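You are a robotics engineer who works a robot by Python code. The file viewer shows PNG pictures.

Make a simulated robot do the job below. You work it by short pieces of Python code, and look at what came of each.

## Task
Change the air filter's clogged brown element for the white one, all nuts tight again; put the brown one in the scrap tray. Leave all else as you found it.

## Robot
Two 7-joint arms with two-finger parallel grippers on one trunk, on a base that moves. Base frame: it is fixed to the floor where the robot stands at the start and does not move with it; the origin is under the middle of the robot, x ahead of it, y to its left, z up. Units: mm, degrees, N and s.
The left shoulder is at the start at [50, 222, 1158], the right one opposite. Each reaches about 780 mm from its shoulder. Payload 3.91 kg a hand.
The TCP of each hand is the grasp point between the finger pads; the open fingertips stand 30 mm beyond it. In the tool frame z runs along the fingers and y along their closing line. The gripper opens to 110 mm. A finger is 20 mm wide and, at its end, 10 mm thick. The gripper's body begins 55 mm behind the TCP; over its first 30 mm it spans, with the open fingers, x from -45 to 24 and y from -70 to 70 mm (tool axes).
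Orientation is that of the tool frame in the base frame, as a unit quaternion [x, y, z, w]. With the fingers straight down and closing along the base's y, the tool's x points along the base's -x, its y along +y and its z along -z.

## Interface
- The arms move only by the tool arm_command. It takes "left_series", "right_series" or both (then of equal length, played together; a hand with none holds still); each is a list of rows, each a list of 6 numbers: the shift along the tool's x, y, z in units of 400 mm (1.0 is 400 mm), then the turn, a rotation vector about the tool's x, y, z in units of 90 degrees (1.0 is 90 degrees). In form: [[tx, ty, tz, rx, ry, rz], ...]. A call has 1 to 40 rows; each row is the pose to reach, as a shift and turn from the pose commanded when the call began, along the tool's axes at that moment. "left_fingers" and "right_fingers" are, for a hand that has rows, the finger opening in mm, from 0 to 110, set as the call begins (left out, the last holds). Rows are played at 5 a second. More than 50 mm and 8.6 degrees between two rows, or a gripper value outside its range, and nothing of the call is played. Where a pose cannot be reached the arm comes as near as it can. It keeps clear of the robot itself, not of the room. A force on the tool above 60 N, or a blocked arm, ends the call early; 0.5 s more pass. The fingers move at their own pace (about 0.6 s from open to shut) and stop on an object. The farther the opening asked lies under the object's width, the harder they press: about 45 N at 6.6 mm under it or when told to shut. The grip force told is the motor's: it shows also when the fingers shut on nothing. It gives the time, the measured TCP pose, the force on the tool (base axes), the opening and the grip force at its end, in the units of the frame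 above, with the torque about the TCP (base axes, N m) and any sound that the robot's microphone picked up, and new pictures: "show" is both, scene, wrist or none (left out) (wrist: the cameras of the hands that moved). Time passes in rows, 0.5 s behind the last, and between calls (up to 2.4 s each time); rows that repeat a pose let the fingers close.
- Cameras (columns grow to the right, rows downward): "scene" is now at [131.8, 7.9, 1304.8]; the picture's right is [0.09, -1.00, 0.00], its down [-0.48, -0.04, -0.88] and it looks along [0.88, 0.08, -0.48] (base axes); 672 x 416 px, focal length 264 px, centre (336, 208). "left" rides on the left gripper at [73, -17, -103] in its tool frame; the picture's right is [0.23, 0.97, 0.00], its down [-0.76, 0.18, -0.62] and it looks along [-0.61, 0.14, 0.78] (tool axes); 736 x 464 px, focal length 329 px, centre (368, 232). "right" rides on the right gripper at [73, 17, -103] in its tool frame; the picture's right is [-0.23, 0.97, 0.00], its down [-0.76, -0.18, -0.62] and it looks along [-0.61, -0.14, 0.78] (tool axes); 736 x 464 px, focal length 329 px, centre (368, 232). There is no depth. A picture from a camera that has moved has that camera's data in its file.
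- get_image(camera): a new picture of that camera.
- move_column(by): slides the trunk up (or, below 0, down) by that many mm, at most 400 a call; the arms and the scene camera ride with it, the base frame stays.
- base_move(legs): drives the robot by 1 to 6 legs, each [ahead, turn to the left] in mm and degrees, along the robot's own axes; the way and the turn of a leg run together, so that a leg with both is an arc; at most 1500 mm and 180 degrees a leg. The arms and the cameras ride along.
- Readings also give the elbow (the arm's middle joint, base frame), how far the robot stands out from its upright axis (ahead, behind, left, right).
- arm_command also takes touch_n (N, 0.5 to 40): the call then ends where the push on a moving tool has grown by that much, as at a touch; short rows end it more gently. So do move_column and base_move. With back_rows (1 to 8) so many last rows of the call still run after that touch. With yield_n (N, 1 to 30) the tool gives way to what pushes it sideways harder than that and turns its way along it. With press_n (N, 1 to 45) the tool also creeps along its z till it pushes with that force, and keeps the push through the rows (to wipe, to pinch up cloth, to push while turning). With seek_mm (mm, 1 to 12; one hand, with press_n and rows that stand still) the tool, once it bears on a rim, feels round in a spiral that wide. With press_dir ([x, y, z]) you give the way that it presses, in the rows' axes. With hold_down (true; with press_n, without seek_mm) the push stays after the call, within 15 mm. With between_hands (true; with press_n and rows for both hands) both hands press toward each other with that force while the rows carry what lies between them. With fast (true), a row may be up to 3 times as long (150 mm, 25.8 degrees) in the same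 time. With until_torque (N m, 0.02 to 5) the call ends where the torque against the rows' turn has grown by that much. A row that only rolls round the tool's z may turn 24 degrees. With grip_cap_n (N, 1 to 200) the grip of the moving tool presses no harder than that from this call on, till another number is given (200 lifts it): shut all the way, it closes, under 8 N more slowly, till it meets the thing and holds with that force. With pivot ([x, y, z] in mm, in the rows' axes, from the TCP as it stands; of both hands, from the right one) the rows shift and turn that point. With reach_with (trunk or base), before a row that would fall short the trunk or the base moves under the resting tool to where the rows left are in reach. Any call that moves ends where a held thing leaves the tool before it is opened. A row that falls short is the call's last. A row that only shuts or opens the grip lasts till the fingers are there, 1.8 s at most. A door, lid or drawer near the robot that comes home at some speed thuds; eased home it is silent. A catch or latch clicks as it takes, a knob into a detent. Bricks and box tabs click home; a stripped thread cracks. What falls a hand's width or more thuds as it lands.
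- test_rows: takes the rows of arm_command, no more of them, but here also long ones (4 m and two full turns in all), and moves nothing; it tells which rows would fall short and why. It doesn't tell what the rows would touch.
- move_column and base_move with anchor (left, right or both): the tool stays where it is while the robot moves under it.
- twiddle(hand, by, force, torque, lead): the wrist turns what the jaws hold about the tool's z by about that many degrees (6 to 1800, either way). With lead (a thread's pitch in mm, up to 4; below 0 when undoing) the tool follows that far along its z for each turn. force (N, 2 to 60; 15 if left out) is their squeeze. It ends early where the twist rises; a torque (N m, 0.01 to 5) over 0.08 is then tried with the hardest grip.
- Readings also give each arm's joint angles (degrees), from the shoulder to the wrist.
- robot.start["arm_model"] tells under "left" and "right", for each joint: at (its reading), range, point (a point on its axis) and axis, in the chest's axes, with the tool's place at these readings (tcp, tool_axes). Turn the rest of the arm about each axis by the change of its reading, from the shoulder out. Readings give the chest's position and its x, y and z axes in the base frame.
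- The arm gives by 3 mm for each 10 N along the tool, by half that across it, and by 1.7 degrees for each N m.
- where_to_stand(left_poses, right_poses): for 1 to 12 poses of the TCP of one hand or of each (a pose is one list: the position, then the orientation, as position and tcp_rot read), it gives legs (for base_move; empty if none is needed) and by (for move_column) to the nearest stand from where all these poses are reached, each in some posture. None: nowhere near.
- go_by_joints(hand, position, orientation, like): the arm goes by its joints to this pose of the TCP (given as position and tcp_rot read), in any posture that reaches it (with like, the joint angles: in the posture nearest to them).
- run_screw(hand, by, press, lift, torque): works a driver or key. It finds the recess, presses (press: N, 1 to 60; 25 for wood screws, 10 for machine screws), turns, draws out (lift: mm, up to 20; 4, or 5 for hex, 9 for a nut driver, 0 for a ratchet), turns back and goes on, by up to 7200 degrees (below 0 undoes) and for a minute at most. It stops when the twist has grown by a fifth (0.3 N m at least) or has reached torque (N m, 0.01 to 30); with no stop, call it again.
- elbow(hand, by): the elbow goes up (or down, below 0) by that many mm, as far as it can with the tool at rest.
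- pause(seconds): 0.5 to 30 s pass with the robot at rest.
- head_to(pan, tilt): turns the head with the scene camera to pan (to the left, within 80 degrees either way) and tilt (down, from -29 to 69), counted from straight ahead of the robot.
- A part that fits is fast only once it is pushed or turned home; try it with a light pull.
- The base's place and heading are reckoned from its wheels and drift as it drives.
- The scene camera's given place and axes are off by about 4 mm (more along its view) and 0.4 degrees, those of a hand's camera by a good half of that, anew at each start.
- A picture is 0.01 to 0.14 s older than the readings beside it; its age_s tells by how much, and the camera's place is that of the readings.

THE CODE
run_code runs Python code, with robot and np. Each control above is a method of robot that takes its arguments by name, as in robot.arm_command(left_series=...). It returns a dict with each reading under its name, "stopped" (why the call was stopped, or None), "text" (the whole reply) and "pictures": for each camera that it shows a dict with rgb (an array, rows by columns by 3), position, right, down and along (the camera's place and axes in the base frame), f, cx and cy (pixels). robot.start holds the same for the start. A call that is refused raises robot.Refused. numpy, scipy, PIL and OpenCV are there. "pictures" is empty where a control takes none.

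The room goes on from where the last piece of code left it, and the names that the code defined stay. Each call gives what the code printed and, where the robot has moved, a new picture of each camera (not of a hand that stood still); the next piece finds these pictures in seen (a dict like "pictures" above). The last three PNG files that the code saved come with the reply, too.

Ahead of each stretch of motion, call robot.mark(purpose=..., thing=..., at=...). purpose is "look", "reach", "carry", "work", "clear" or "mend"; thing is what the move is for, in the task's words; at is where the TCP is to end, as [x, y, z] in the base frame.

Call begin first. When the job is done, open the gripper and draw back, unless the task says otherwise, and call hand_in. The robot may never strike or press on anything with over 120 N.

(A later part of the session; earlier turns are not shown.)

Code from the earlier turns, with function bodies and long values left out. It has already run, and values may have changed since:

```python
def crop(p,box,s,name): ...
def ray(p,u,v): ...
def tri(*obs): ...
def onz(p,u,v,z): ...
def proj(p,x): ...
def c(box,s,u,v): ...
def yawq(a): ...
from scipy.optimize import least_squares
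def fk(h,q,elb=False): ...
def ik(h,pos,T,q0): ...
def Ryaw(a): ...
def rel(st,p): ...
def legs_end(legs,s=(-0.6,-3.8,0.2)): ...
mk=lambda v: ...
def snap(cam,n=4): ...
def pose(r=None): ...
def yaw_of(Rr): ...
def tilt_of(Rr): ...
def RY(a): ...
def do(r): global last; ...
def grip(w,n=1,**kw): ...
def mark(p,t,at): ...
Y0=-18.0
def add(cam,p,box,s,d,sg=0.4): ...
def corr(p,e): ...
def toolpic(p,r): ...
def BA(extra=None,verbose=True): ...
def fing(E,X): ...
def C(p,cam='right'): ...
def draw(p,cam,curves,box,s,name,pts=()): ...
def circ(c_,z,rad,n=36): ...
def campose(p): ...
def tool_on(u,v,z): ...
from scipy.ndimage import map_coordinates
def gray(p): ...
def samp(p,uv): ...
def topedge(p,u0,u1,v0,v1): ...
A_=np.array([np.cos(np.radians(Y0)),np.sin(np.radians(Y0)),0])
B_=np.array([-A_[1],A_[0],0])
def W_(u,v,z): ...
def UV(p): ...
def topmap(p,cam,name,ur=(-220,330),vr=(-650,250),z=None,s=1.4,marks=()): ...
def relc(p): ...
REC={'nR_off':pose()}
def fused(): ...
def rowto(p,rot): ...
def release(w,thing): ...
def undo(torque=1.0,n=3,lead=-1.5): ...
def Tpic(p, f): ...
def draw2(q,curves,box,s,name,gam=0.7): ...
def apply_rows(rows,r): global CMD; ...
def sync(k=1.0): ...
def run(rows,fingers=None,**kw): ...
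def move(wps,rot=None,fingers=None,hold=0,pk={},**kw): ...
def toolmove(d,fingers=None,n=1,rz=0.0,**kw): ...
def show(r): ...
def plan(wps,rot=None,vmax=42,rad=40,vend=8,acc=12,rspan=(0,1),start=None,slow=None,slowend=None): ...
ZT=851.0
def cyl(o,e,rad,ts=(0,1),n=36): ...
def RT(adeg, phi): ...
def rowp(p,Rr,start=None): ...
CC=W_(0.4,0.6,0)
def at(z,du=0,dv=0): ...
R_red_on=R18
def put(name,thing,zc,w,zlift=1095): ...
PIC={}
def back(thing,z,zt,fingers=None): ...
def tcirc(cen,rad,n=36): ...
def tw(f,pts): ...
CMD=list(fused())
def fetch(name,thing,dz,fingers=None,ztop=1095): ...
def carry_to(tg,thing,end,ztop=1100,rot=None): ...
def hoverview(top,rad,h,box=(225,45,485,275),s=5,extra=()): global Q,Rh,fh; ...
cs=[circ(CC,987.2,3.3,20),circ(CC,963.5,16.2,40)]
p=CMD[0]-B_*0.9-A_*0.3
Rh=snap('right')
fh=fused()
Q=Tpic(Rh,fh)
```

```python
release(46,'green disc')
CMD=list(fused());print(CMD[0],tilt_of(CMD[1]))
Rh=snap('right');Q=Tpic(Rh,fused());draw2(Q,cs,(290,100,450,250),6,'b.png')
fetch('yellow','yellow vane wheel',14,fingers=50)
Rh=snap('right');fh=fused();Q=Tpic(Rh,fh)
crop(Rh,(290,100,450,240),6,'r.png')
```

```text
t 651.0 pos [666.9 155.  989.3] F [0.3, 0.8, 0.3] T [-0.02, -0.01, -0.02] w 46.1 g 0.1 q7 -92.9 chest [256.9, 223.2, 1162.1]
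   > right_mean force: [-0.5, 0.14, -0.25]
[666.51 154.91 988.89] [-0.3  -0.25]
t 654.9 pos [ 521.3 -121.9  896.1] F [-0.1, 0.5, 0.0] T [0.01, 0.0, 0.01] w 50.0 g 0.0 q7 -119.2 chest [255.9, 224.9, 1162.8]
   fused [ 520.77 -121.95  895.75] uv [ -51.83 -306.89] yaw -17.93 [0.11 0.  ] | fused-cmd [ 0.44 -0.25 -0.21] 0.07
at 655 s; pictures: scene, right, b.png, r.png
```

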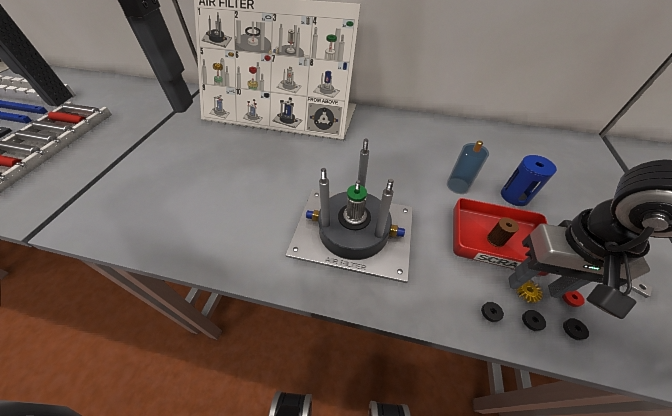

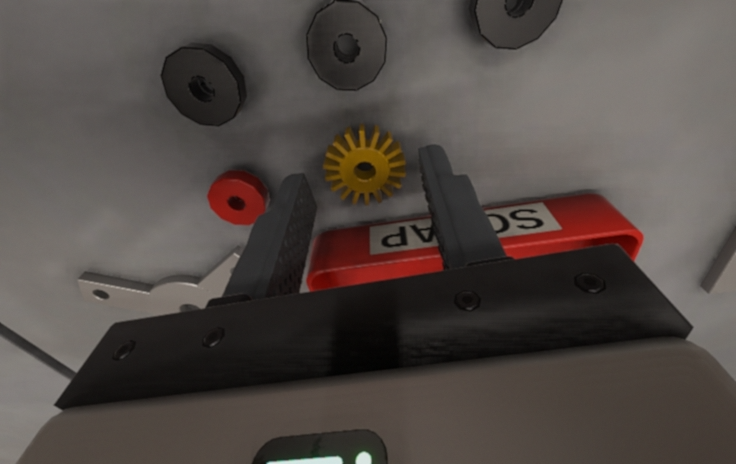

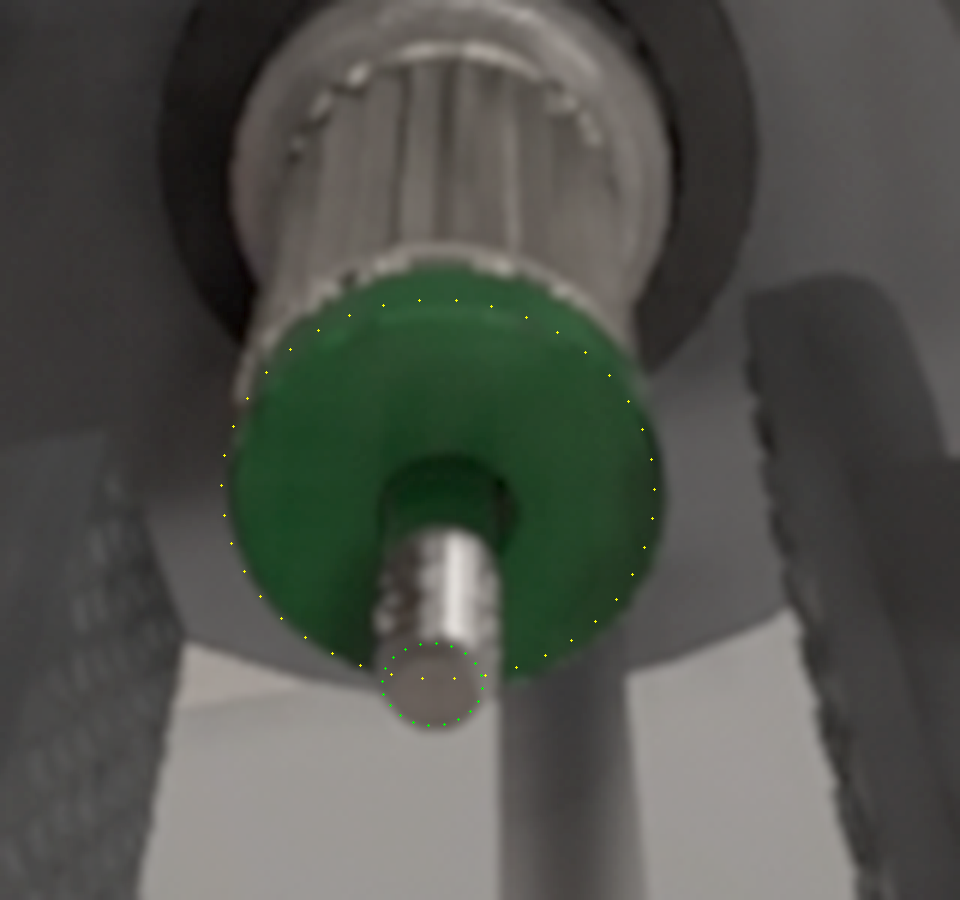

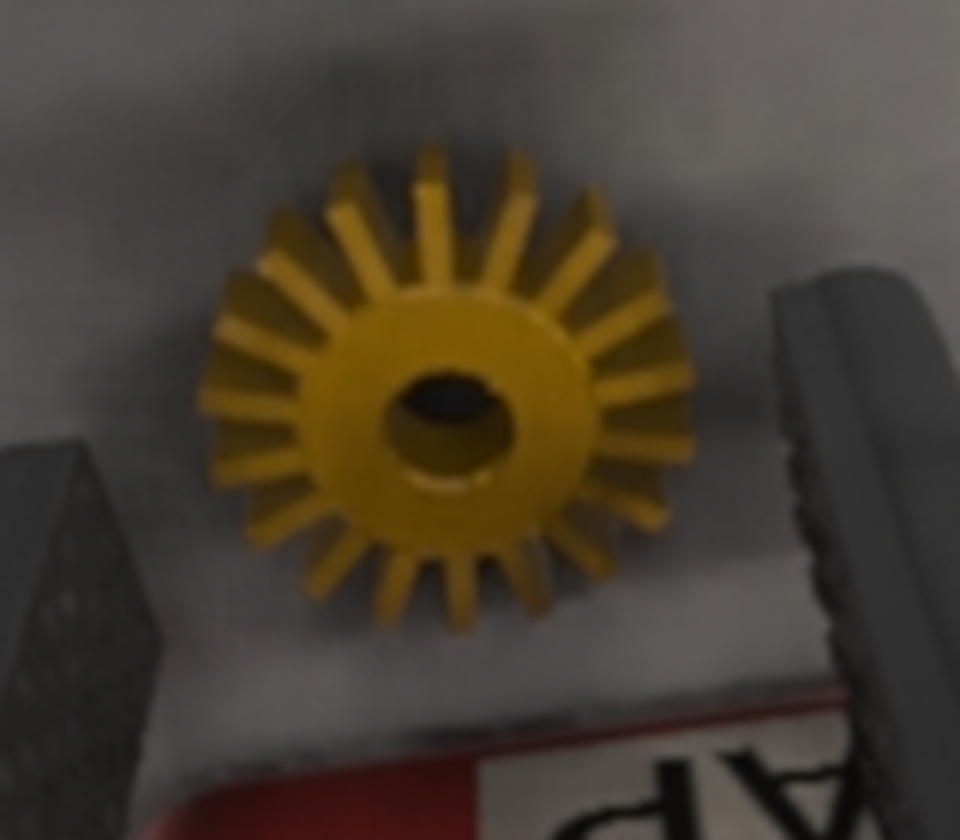

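```python
gp=onz(Q,290+449/6,100+427/6,861.5);print(gp)
r=move([[gp[0],gp[1],882.5]],Y0,fingers=46,touch_n=3,pk=dict(vmax=4,vend=2,acc=1))
assert not r['stopped']
grip(25)
fp=fused();PIC['yellow_pick']=snap('right');print(fp[0])
gtop=np.array([0.0,0,fp[0][2]-861.5]);gtop[0]=fp[1].inv().apply(gp-fp[0])[0];print(gtop)
dbot=fp[0][2]-ZT
tg=at(987.2+4+dbot)-CMD[1].apply([gtop[0],0,0])
carry_to(tg,'yellow vane wheel',at(997))
hoverview(gtop,12,7,box=(285,90,445,240),s=7)
```

```text
[ 518.96 -120.93  861.5 ]
t 656.4 pos [ 521.3 -120.   881.6] F [-0.1, 0.5, 0.1] T [0.0, -0.01, 0.02] w 46.2 g 0.0 q7 -118.8 chest [256.0, 224.9, 1162.8]
   fused [ 520.31 -120.52  881.54] uv [ -52.71 -305.67] yaw -17.92 [ 0.07 -0.04] | fused-cmd [ 1.35  0.41 -0.96] 0.08
t 657.3 pos [ 521.3 -120.   881.6] F [0.4, -0.1, 0.4] T [-0.02, 0.0, 0.0] w 37.8 g 31.4 q7 -118.8 chest [256.0, 224.9, 1162.8]
   > right_mean force: [0.02, 0.04, 0.15]
[ 520.31 -120.56  881.54]
[ 1.2   0.   20.04]
t 661.5 pos [ 668.   153.5 1021.5] F [-0.4, -0.5, 0.4] T [0.0, -0.01, -0.02] w 37.8 g 30.9 q7 -93.2 chest [255.9, 225.5, 1162.0]
   fused [ 667.38  153.76 1021.33] uv [2.41 0.64] yaw -17.88 [ 0.1  -0.05] | fused-cmd [ 0.78 -0.22 -0.41] 0.12
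at 662 s; pictures: scene, right, r.png
```

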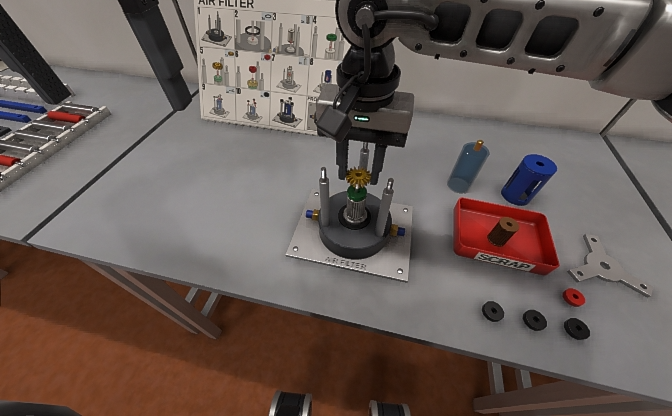

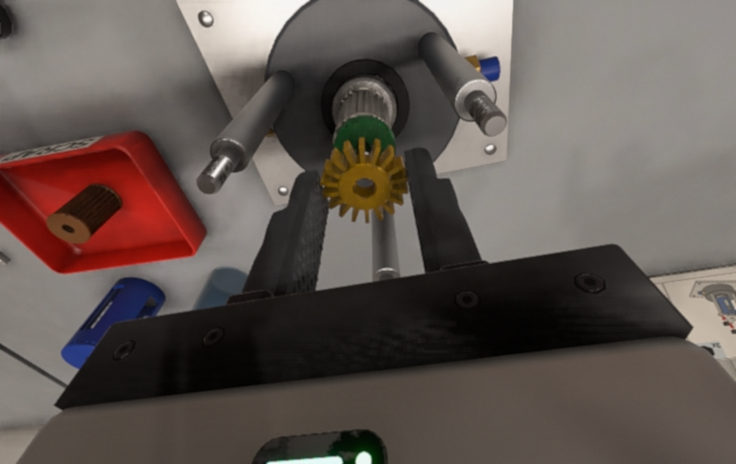

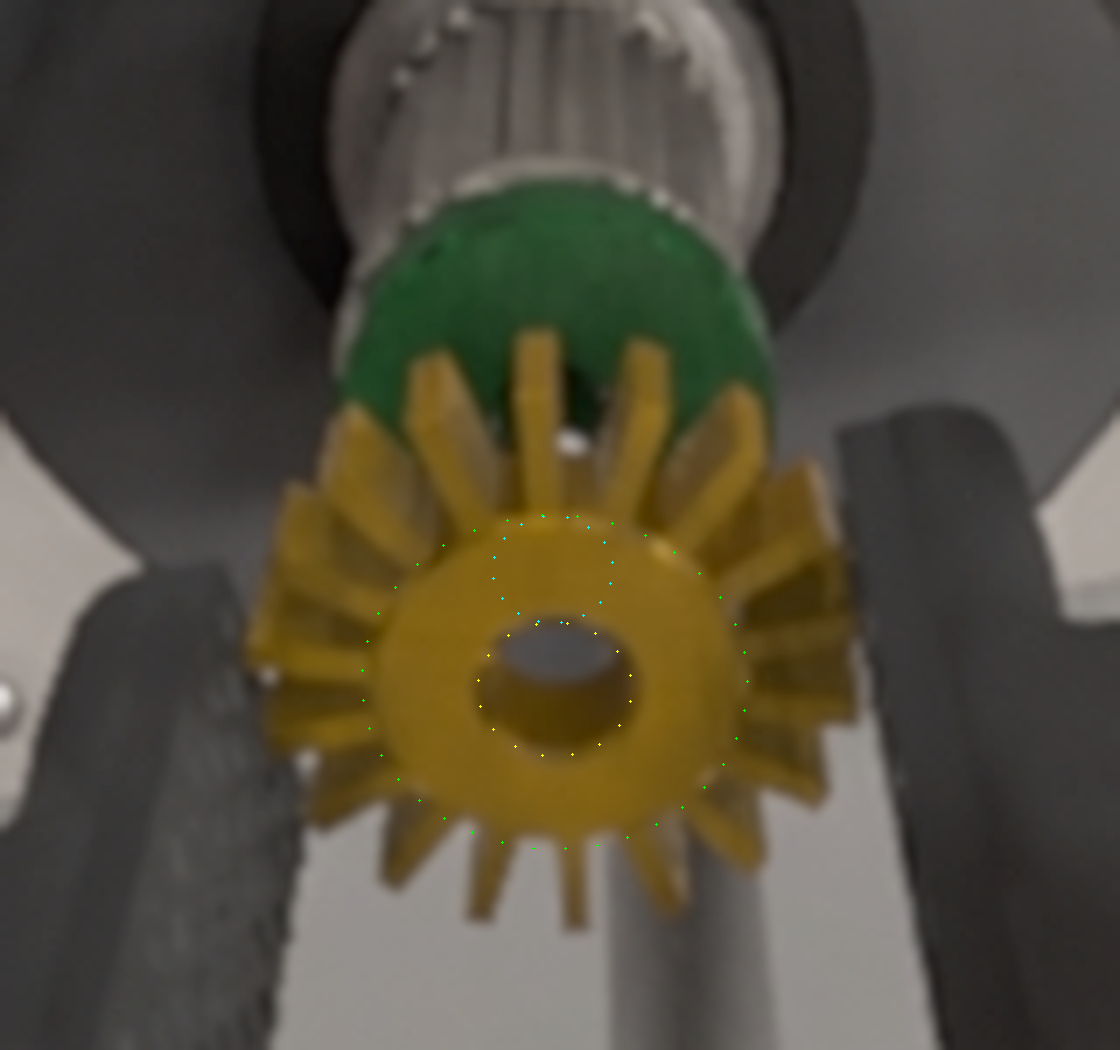

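```python
mark('work','yellow vane wheel',at(996.5))
p=CMD[0]-A_*0.7
r=move([p+[0,0,-2],[p[0],p[1],993]],None,touch_n=5,pk=dict(vmax=3,vend=2,acc=1,rad=1))
if fused()[0][2]>999.5:
    r=do(robot.arm_command(right_series=[[0.]*6]*3,press_n=8,seek_mm=2));CMD=list(fused());print(fused()[0],UV(fused()[0]))
Rh=snap('right');fh=fused();Q=Tpic(Rh,fh)
cs=[circ(CC,987.2,3.3,20),circ(CC,975,11.7,40)]
draw2(Q,cs,(290,100,450,250),6,'r.png')
draw2(Tpic(PIC['yellow_on'],REC['yellow_on']),cs,(290,100,450,250),6,'b.png');print(REC['yellow_on'][0])
```

```text
t 663.7 pos [ 665.7  153.5 1004.8] F [-0.9, -0.5, 0.0] T [-0.04, -0.01, 0.0] w 37.8 g 30.8 q7 -92.8 chest [255.8, 225.5, 1161.9]
   > stopped in row 8 (right hand): the force on the tool changed by as much as was asked; the commanded pose now lies on the row's line, as far along as the tool got
   fused [ 665.73  153.01 1005.07] uv [ 1.06 -0.59] yaw -17.90 [ 0.11 -0.03] | fused-cmd [-0.21 -1.18 -0.03] 0.10
t 666.9 pos [667.2 154.7 996.6] F [-0.1, 0.1, 0.7] T [0.02, -0.01, -0.01] w 37.8 g 31.2 q7 -92.9 chest [255.7, 225.6, 1161.8]
   > right_mean force: [-0.33, -0.57, 5.96]
   > the right tool went since the first touch: [1.0, 0.7, -9.9]
   > stopped in row 3 (right hand): it sank and bears again, or is held from two sides; the commanded pose is now the measured one
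[666.76 154.74 995.98] [1.51 1.37]
[664.29 154.21 996.57]
at 667 s; pictures: scene, right, r.png, b.png
```

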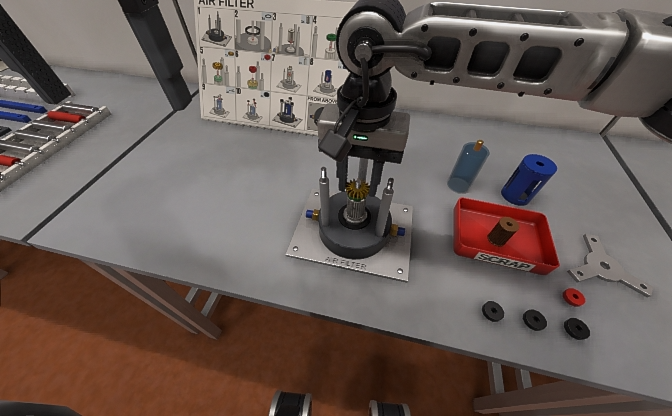

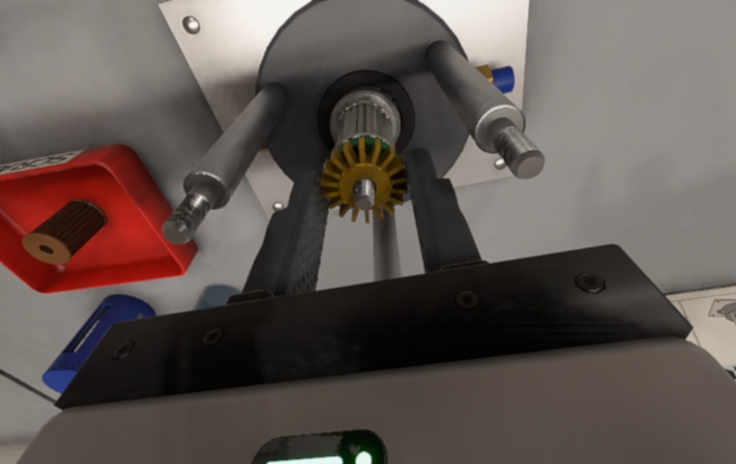

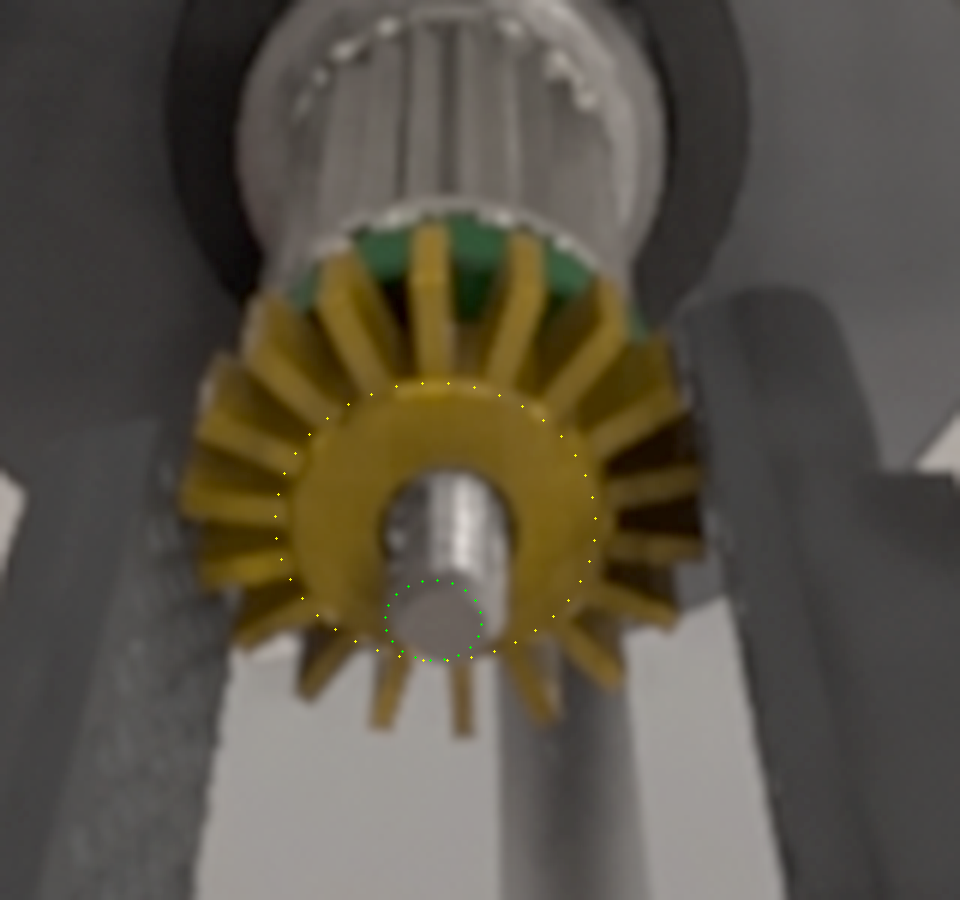

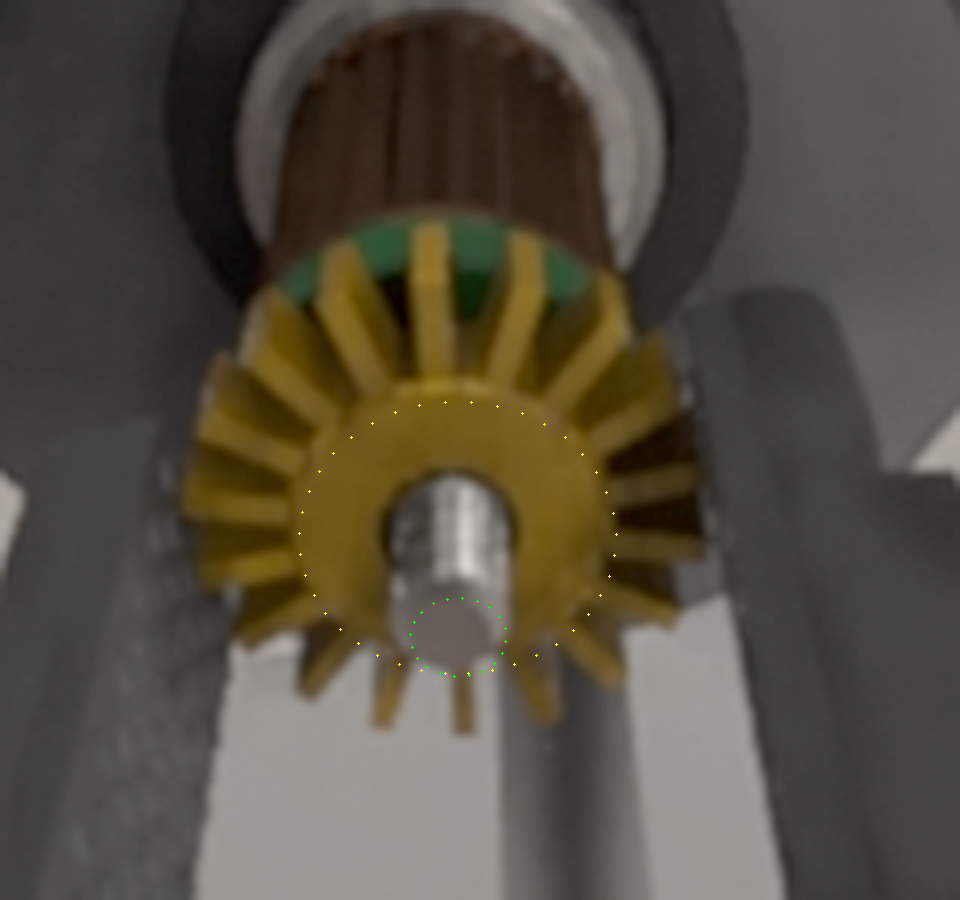

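```python
release(50,'yellow vane wheel')
CMD=list(fused());print(CMD[0],tilt_of(CMD[1]))
fetch('red','red nut',16,fingers=42)
Rh=snap('right');fh=fused();Q=Tpic(Rh,fh)
crop(Rh,(290,100,450,240),6,'r.png')
```

```text
t 667.4 pos [667.3 154.7 996.6] F [-1.0, -0.1, -0.5] T [0.0, 0.02, 0.01] w 49.5 g 0.1 q7 -92.8 chest [255.9, 225.5, 1162.0]
   > right_mean force: [-0.75, 0.0, 0.22]
[666.79 154.73 996.01] [0.09 0.03]
t 671.5 pos [ 501.1 -184.3  898. ] F [-0.6, 0.0, 0.2] T [0.0, 0.0, -0.02] w 41.9 g 0.0 q7 -133.7 chest [255.8, 224.6, 1162.9]
   fused [ 500.35 -184.37  897.95] uv [ -51.97 -372.57] yaw -17.91 [ 0.09 -0.02] | fused-cmd [-0.63 -2.09 -0.84] 0.09
at 671 s; pictures: scene, right, r.png
```

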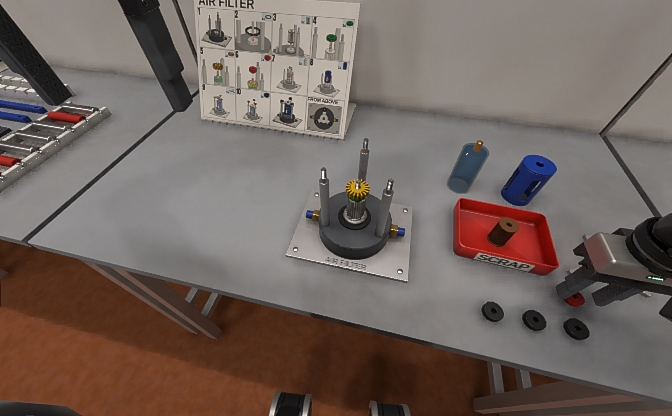

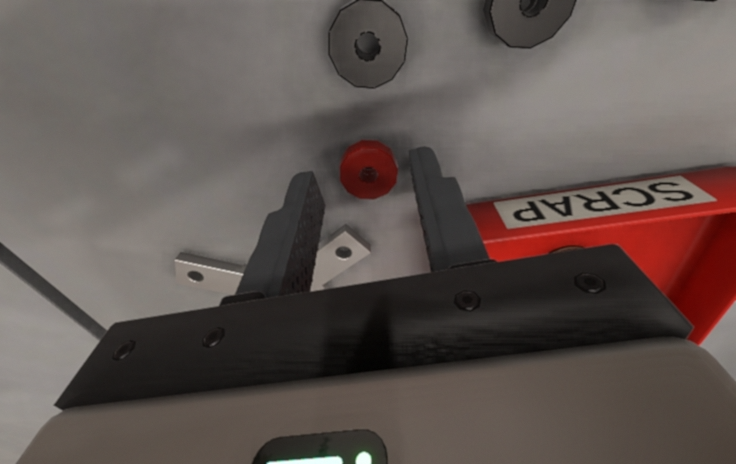

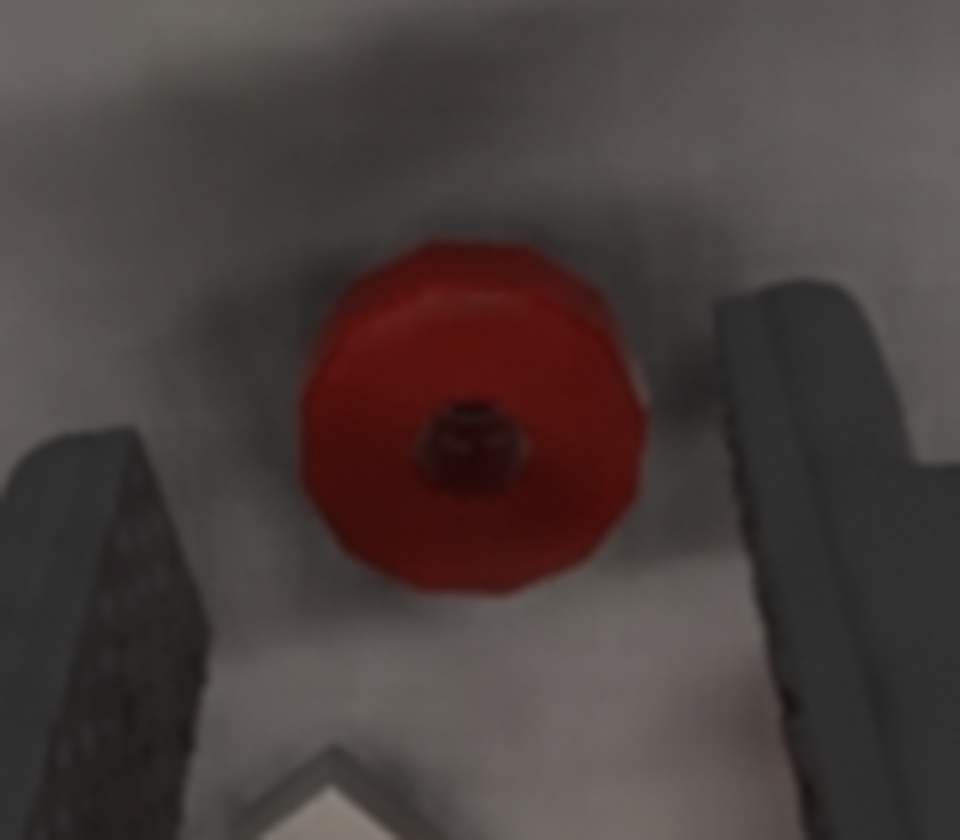

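```python
gp=onz(Q,290+473/6,100+450/6,864);print(gp,REC['red_put'][0])
r=move([[gp[0]-0.3,gp[1]+0.3,884.6]],Y0,fingers=35,touch_n=3,pk=dict(vmax=4,vend=2,acc=1))
assert not r['stopped']
grip(15,grip_cap_n=200)
fp=fused();PIC['red_pick']=snap('right');print(fp[0])
gtop=np.array([0.0,0,fp[0][2]-864]);gtop[0]=fp[1].inv().apply(gp-fp[0])[0];print(gtop)
dbot=fp[0][2]-ZT
CC=W_(0.4,0.7,0)
tg=at(987.2+4+dbot)-CMD[1].apply([gtop[0],0,0])+[-0.4,0.4,0]
carry_to(tg,'red nut',at(1014))
hoverview(gtop,13.4,7,box=(285,90,445,240),s=7)
```

```text
[ 501.08 -182.71  864.  ] [ 500.98 -182.29  882.79]
t 673.1 pos [ 500.4 -184.6  884.1] F [-0.1, 0.1, -0.1] T [0.0, 0.0, 0.0] w 35.1 g 0.0 q7 -133.2 chest [255.8, 224.6, 1162.9]
   fused [ 500.27 -183.87  884.05] uv [ -52.2  -372.11] yaw -17.91 [ 0.08 -0.05] | fused-cmd [-0.51 -1.46 -0.55] 0.09
t 673.7 pos [ 500.4 -184.6  884. ] F [0.3, 0.0, 0.7] T [0.0, -0.03, 0.0] w 26.8 g 44.8 q7 -133.2 chest [255.8, 224.6, 1162.9]
   > right_mean force: [0.01, -0.01, 0.04]
[ 500.26 -183.81  883.94]
[-0.41  0.   19.94]
t 678.2 pos [ 665.2  153.5 1023. ] F [-0.5, 0.0, -0.8] T [0.03, 0.0, -0.05] w 26.8 g 44.9 q7 -92.8 chest [255.5, 225.2, 1159.4]
   fused [ 665.03  153.9  1022.55] uv [0.13 0.04] yaw -17.85 [-0.02 -0.04] | fused-cmd [ 0.33 -1.07 -1.59] 0.15
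at 678 s; pictures: scene, right, r.png
```

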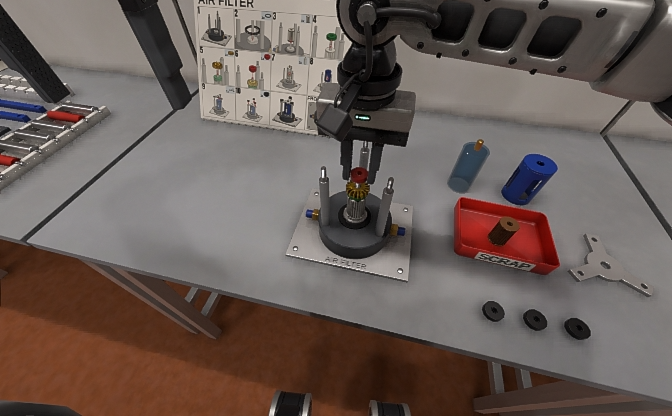

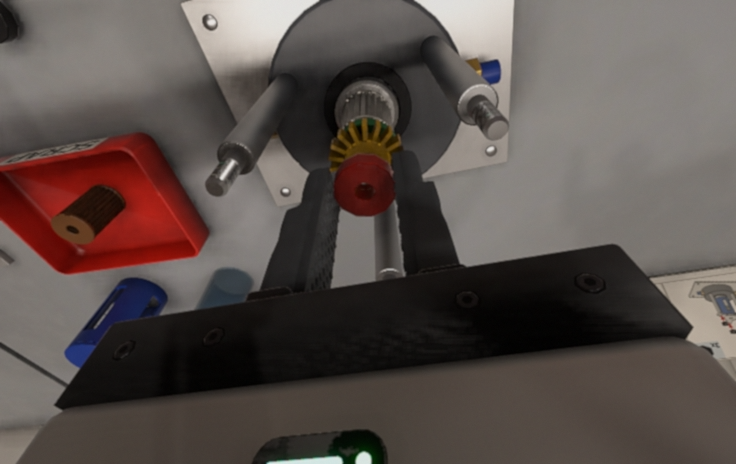

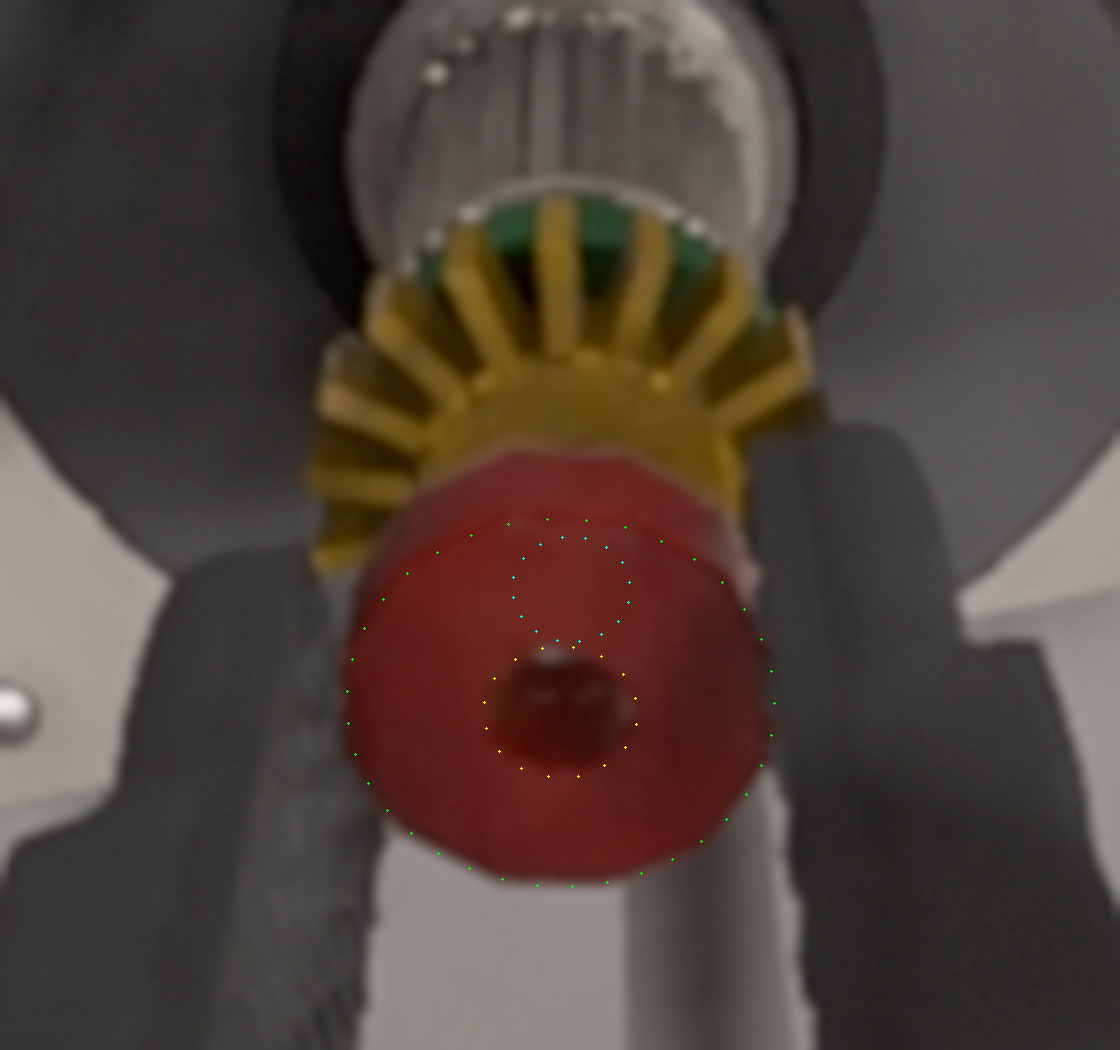

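```python
mark('work','red nut',at(1007.5))
p=CMD[0]+B_*0.6
r=move([p+[0,0,-1.5],[p[0],p[1],1006]],None,touch_n=4,pk=dict(vmax=2,vend=1.5,acc=1,rad=1))
hoverview(gtop,13.4,7,box=(285,90,445,240),s=7)
```

```text
t 680.3 pos [ 666.5  154.5 1012.8] F [2.7, 0.2, -0.7] T [-0.09, -0.07, 0.0] w 26.8 g 45.3 q7 -92.5 chest [255.8, 225.3, 1159.4]
   > stopped in row 8 (right hand): the force on the tool changed by as much as was asked; the commanded pose now lies on the row's line, as far along as the tool got
   fused [ 665.62  153.88 1012.1 ] uv [0.69 0.2 ] yaw -17.88 [ 0.23 -0.05] | fused-cmd [ 0.73 -1.66  0.01] 0.12
at 680 s; pictures: scene, right, r.png
```

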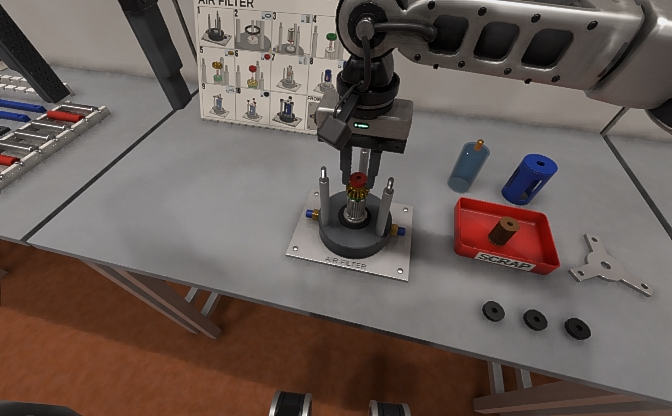

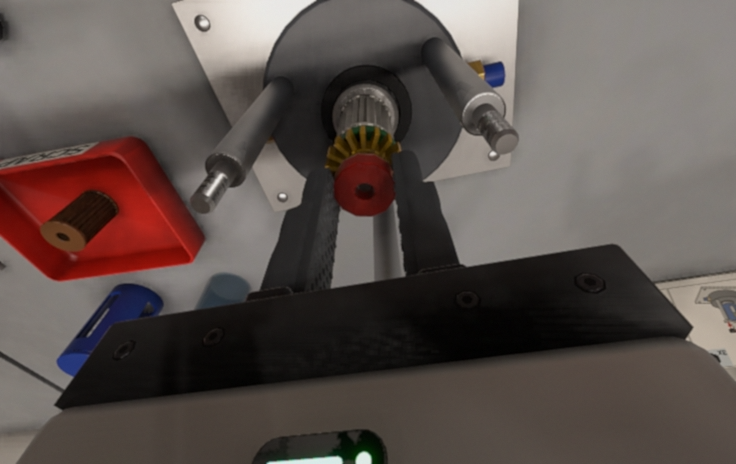

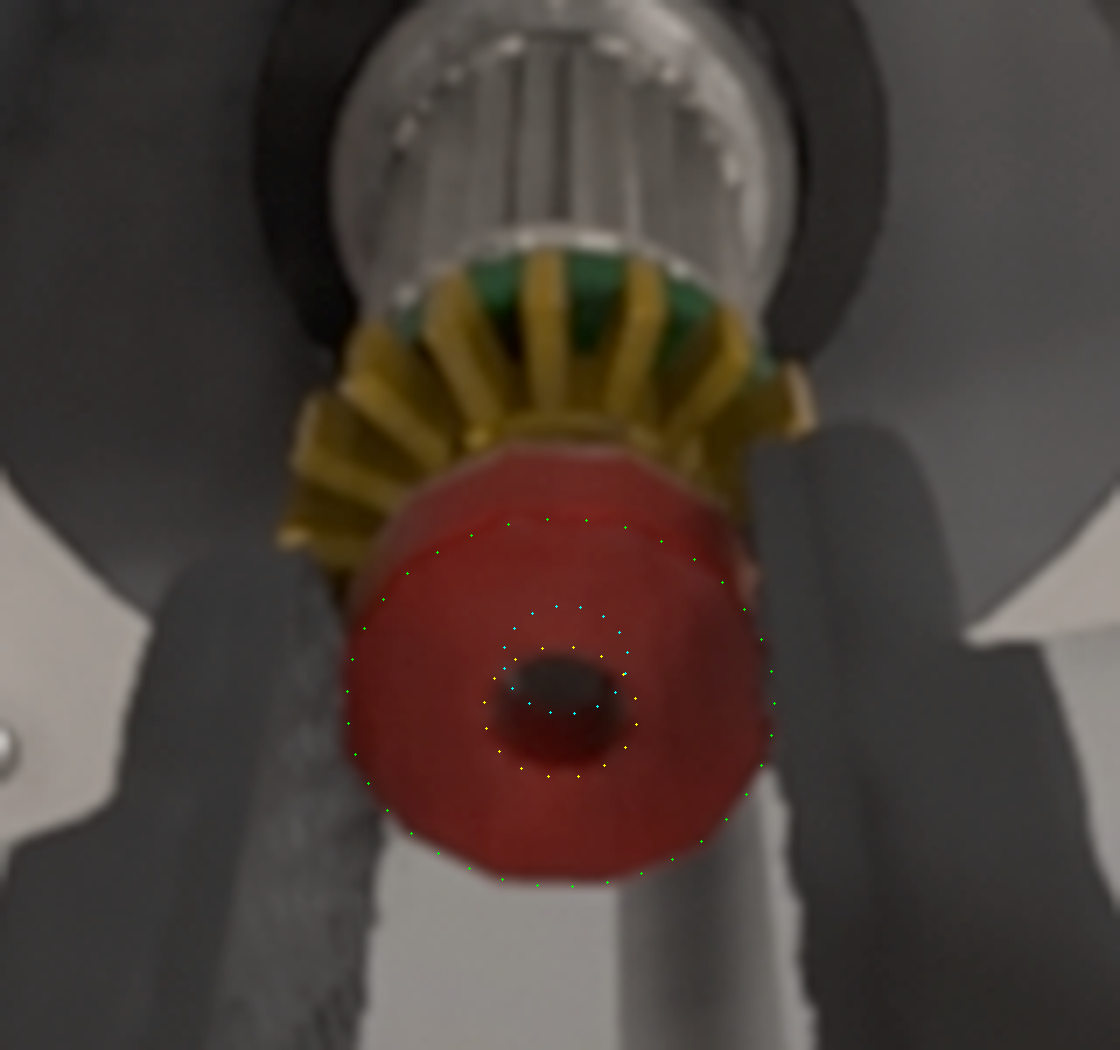

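```python
r=do(robot.twiddle(hand='right',by=1800,lead=1.5,force=20,torque=0.4));CMD=list(fused());print(CMD[0],yaw_of(CMD[1]),tilt_of(CMD[1]))
R5=snap('right');crop(R5,(290,110,450,260),6,'r.png')
```

```text
t 738.9 pos [ 668.2  153.8 1009.5] F [-0.5, -0.3, 0.2] T [0.01, 0.0, 0.01] w 41.7 g 0.1 q7 171.9 chest [255.6, 225.2, 1159.4]
   > right_mean force: [0.06, -0.23, 0.15]
   > fingers rolled: 1180.0
   > strokes: 7
[ 666.13  153.94 1009.59] 77.0665833117418 [-0.67  0.03]
at 739 s; pictures: scene, right, r.png
```

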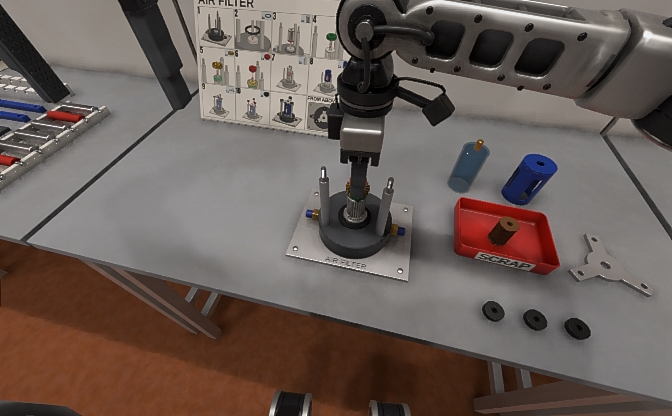

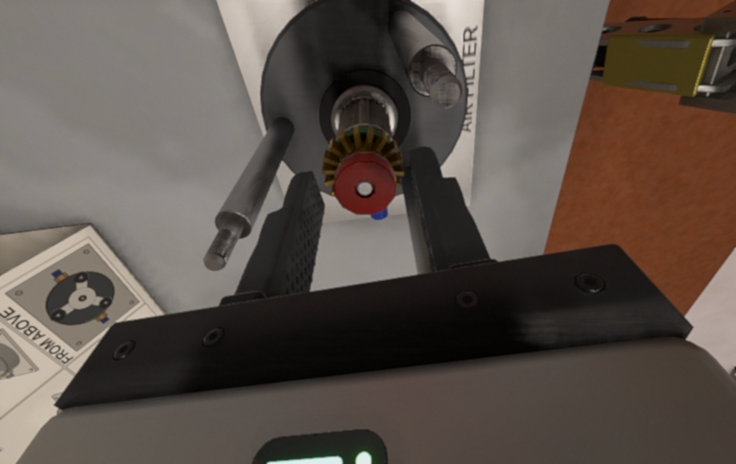

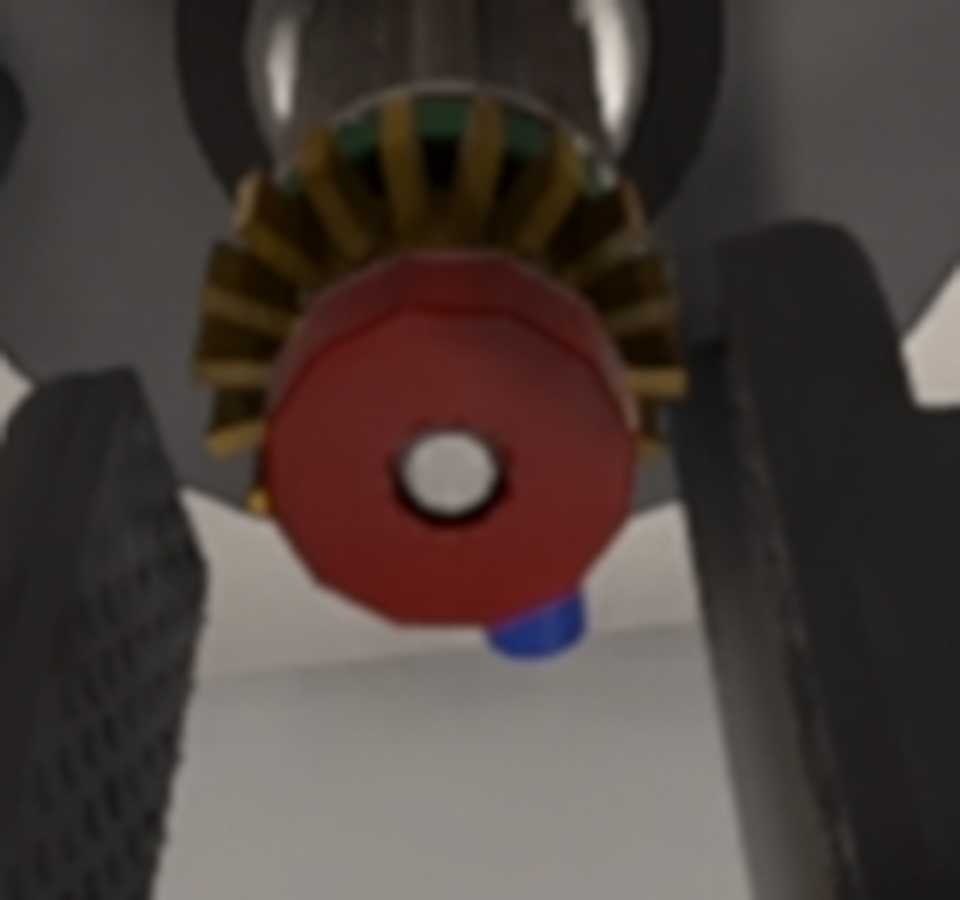

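```python
r=do(robot.twiddle(hand='right',by=720,lead=1.5,force=20,torque=0.4));CMD=list(fused());print(CMD[0],yaw_of(CMD[1]),tilt_of(CMD[1]))
R5=snap('right');crop(R5,(290,110,450,260),6,'r.png')
```

```text
t 783.9 pos [ 666.2  154.6 1008.6] F [-0.8, -0.3, 0.6] T [0.03, -0.02, 0.02] w 41.8 g 0.1 q7 132.0 chest [255.6, 225.2, 1159.4]
   > right_mean force: [-0.16, 0.11, -0.15]
   > fingers rolled: 500.0
   > strokes: 5
   > stopped: the twist at the wrist rose to the torque asked for
[ 665.72  154.54 1008.99] 117.4396675513611 [-0.23  0.38]
at 784 s; pictures: scene, right, r.png
```

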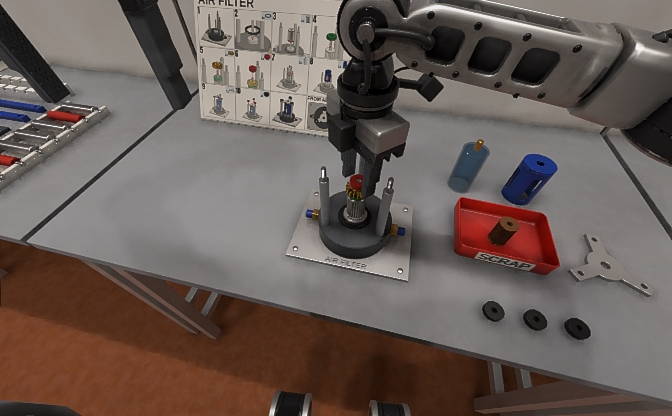

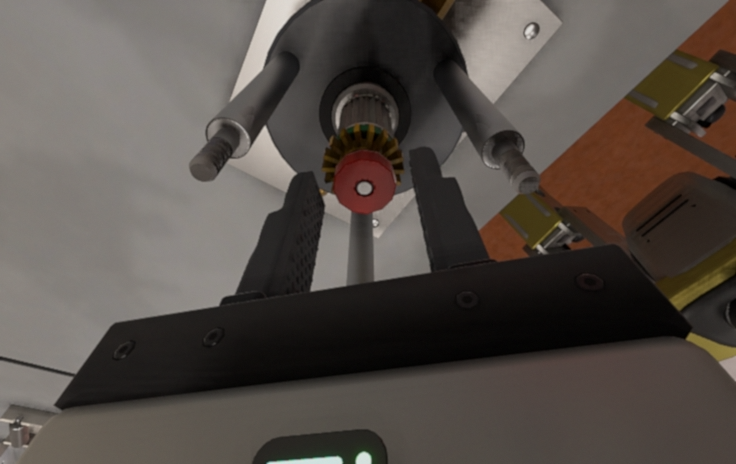

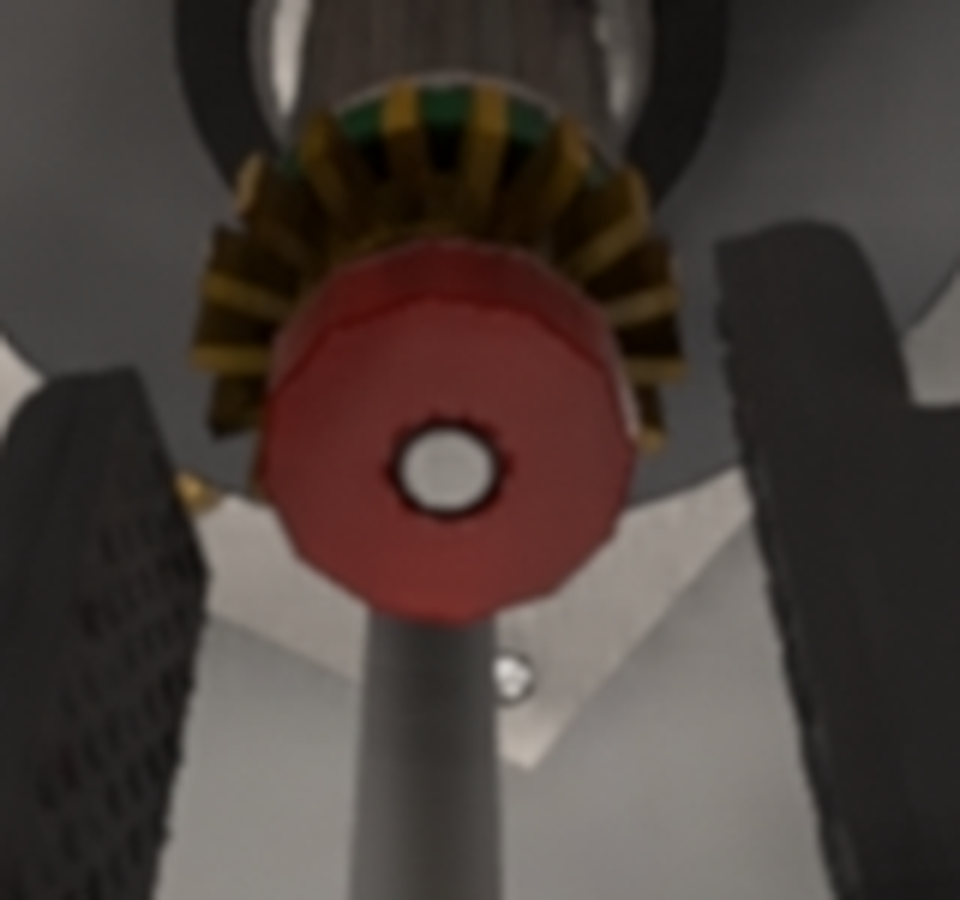

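```python
def nutfit(pic,f,cen,z,rad,chan,name=None):
    # fit a 12-gon to the far outline of the nut's top face; gives its phase in the base frame
    Qn=Tpic(pic,f);im=np.asarray(pic['rgb'],float);g=chan(im)
    ang=np.radians(np.arange(-75,76,1.5))+np.arctan2(*(np.array(cen[:2])-Qn['position'][:2])[::-1])
    rs=np.arange(rad-3,rad+3,0.05);E=[]
    for a in ang:
        uv=np.array([proj(Qn,[cen[0]+r_*np.cos(a),cen[1]+r_*np.sin(a),z]) for r_ in rs])
        v=map_coordinates(g,[uv[:,1]-.5,uv[:,0]-.5],order=3);d=np.abs(np.gradient(v));w=np.clip(d-0.5*d.max(),0,None)
        E.append((rs*w).sum()/w.sum())
    E=np.array(E)
    def mod(x): return x[0]*np.cos(np.pi/12)/np.cos(((ang-x[1])%(np.pi/6))-np.pi/12)+x[2]*np.cos(ang)+x[3]*np.sin(ang)
    best=min((least_squares(lambda x:mod(x)-E,[rad,np.radians(p_),0,0],loss='soft_l1',f_scale=0.08) for p_ in range(0,30,5)),key=lambda s:s.cost)
    return dict(R=round(best.x[0],2),phase=round(np.degrees(best.x[1])%30,1),cen=np.array(cen[:2])+best.x[2:],res=round(float(np.median(np.abs(best.fun))),3))
redc=lambda im:im[...,0]-im[...,1]
print(nutfit(R_red_on,REC['red_on'],CC,987.3,13.5,redc))
print(nutfit(R5,fused(),CC,987.3,13.5,redc))
```

```text
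{'R': np.float64(13.61), 'phase': np.float64(11.4), 'cen': array([666.01, 153.42]), 'res': 0.057}
{'R': np.float64(13.4), 'phase': np.float64(19.7), 'cen': array([665.77, 154.84]), 'res': 0.149}
at 784 s; pictures: none, as the robot has not moved
```

```python
def gon(cen,z,R,ph,n=12): return [np.array([cen[0]+R*np.cos(np.radians(ph+30*i)),cen[1]+R*np.sin(np.radians(ph+30*i)),z]) for i in range(n)]
f5=fused()
draw2(Tpic(R_red_on,REC['red_on']),[gon([666.01,153.42],987.3,13.6,11.4)],(325,145,405,225),12,'b.png',gam=0.6)
draw2(Tpic(R5,f5),[gon([665.77,154.84],987.3,13.6,11.4),gon([665.77,154.84],987.3,13.6,19.7)],(325,145,405,225),12,'r.png',gam=0.6)
print(yaw_of(f5[1]),yaw_of(REC['red_on'][1]))
```

```text
117.4396675513611 -18.180578335236927
at 784 s; pictures: b.png, r.png
```

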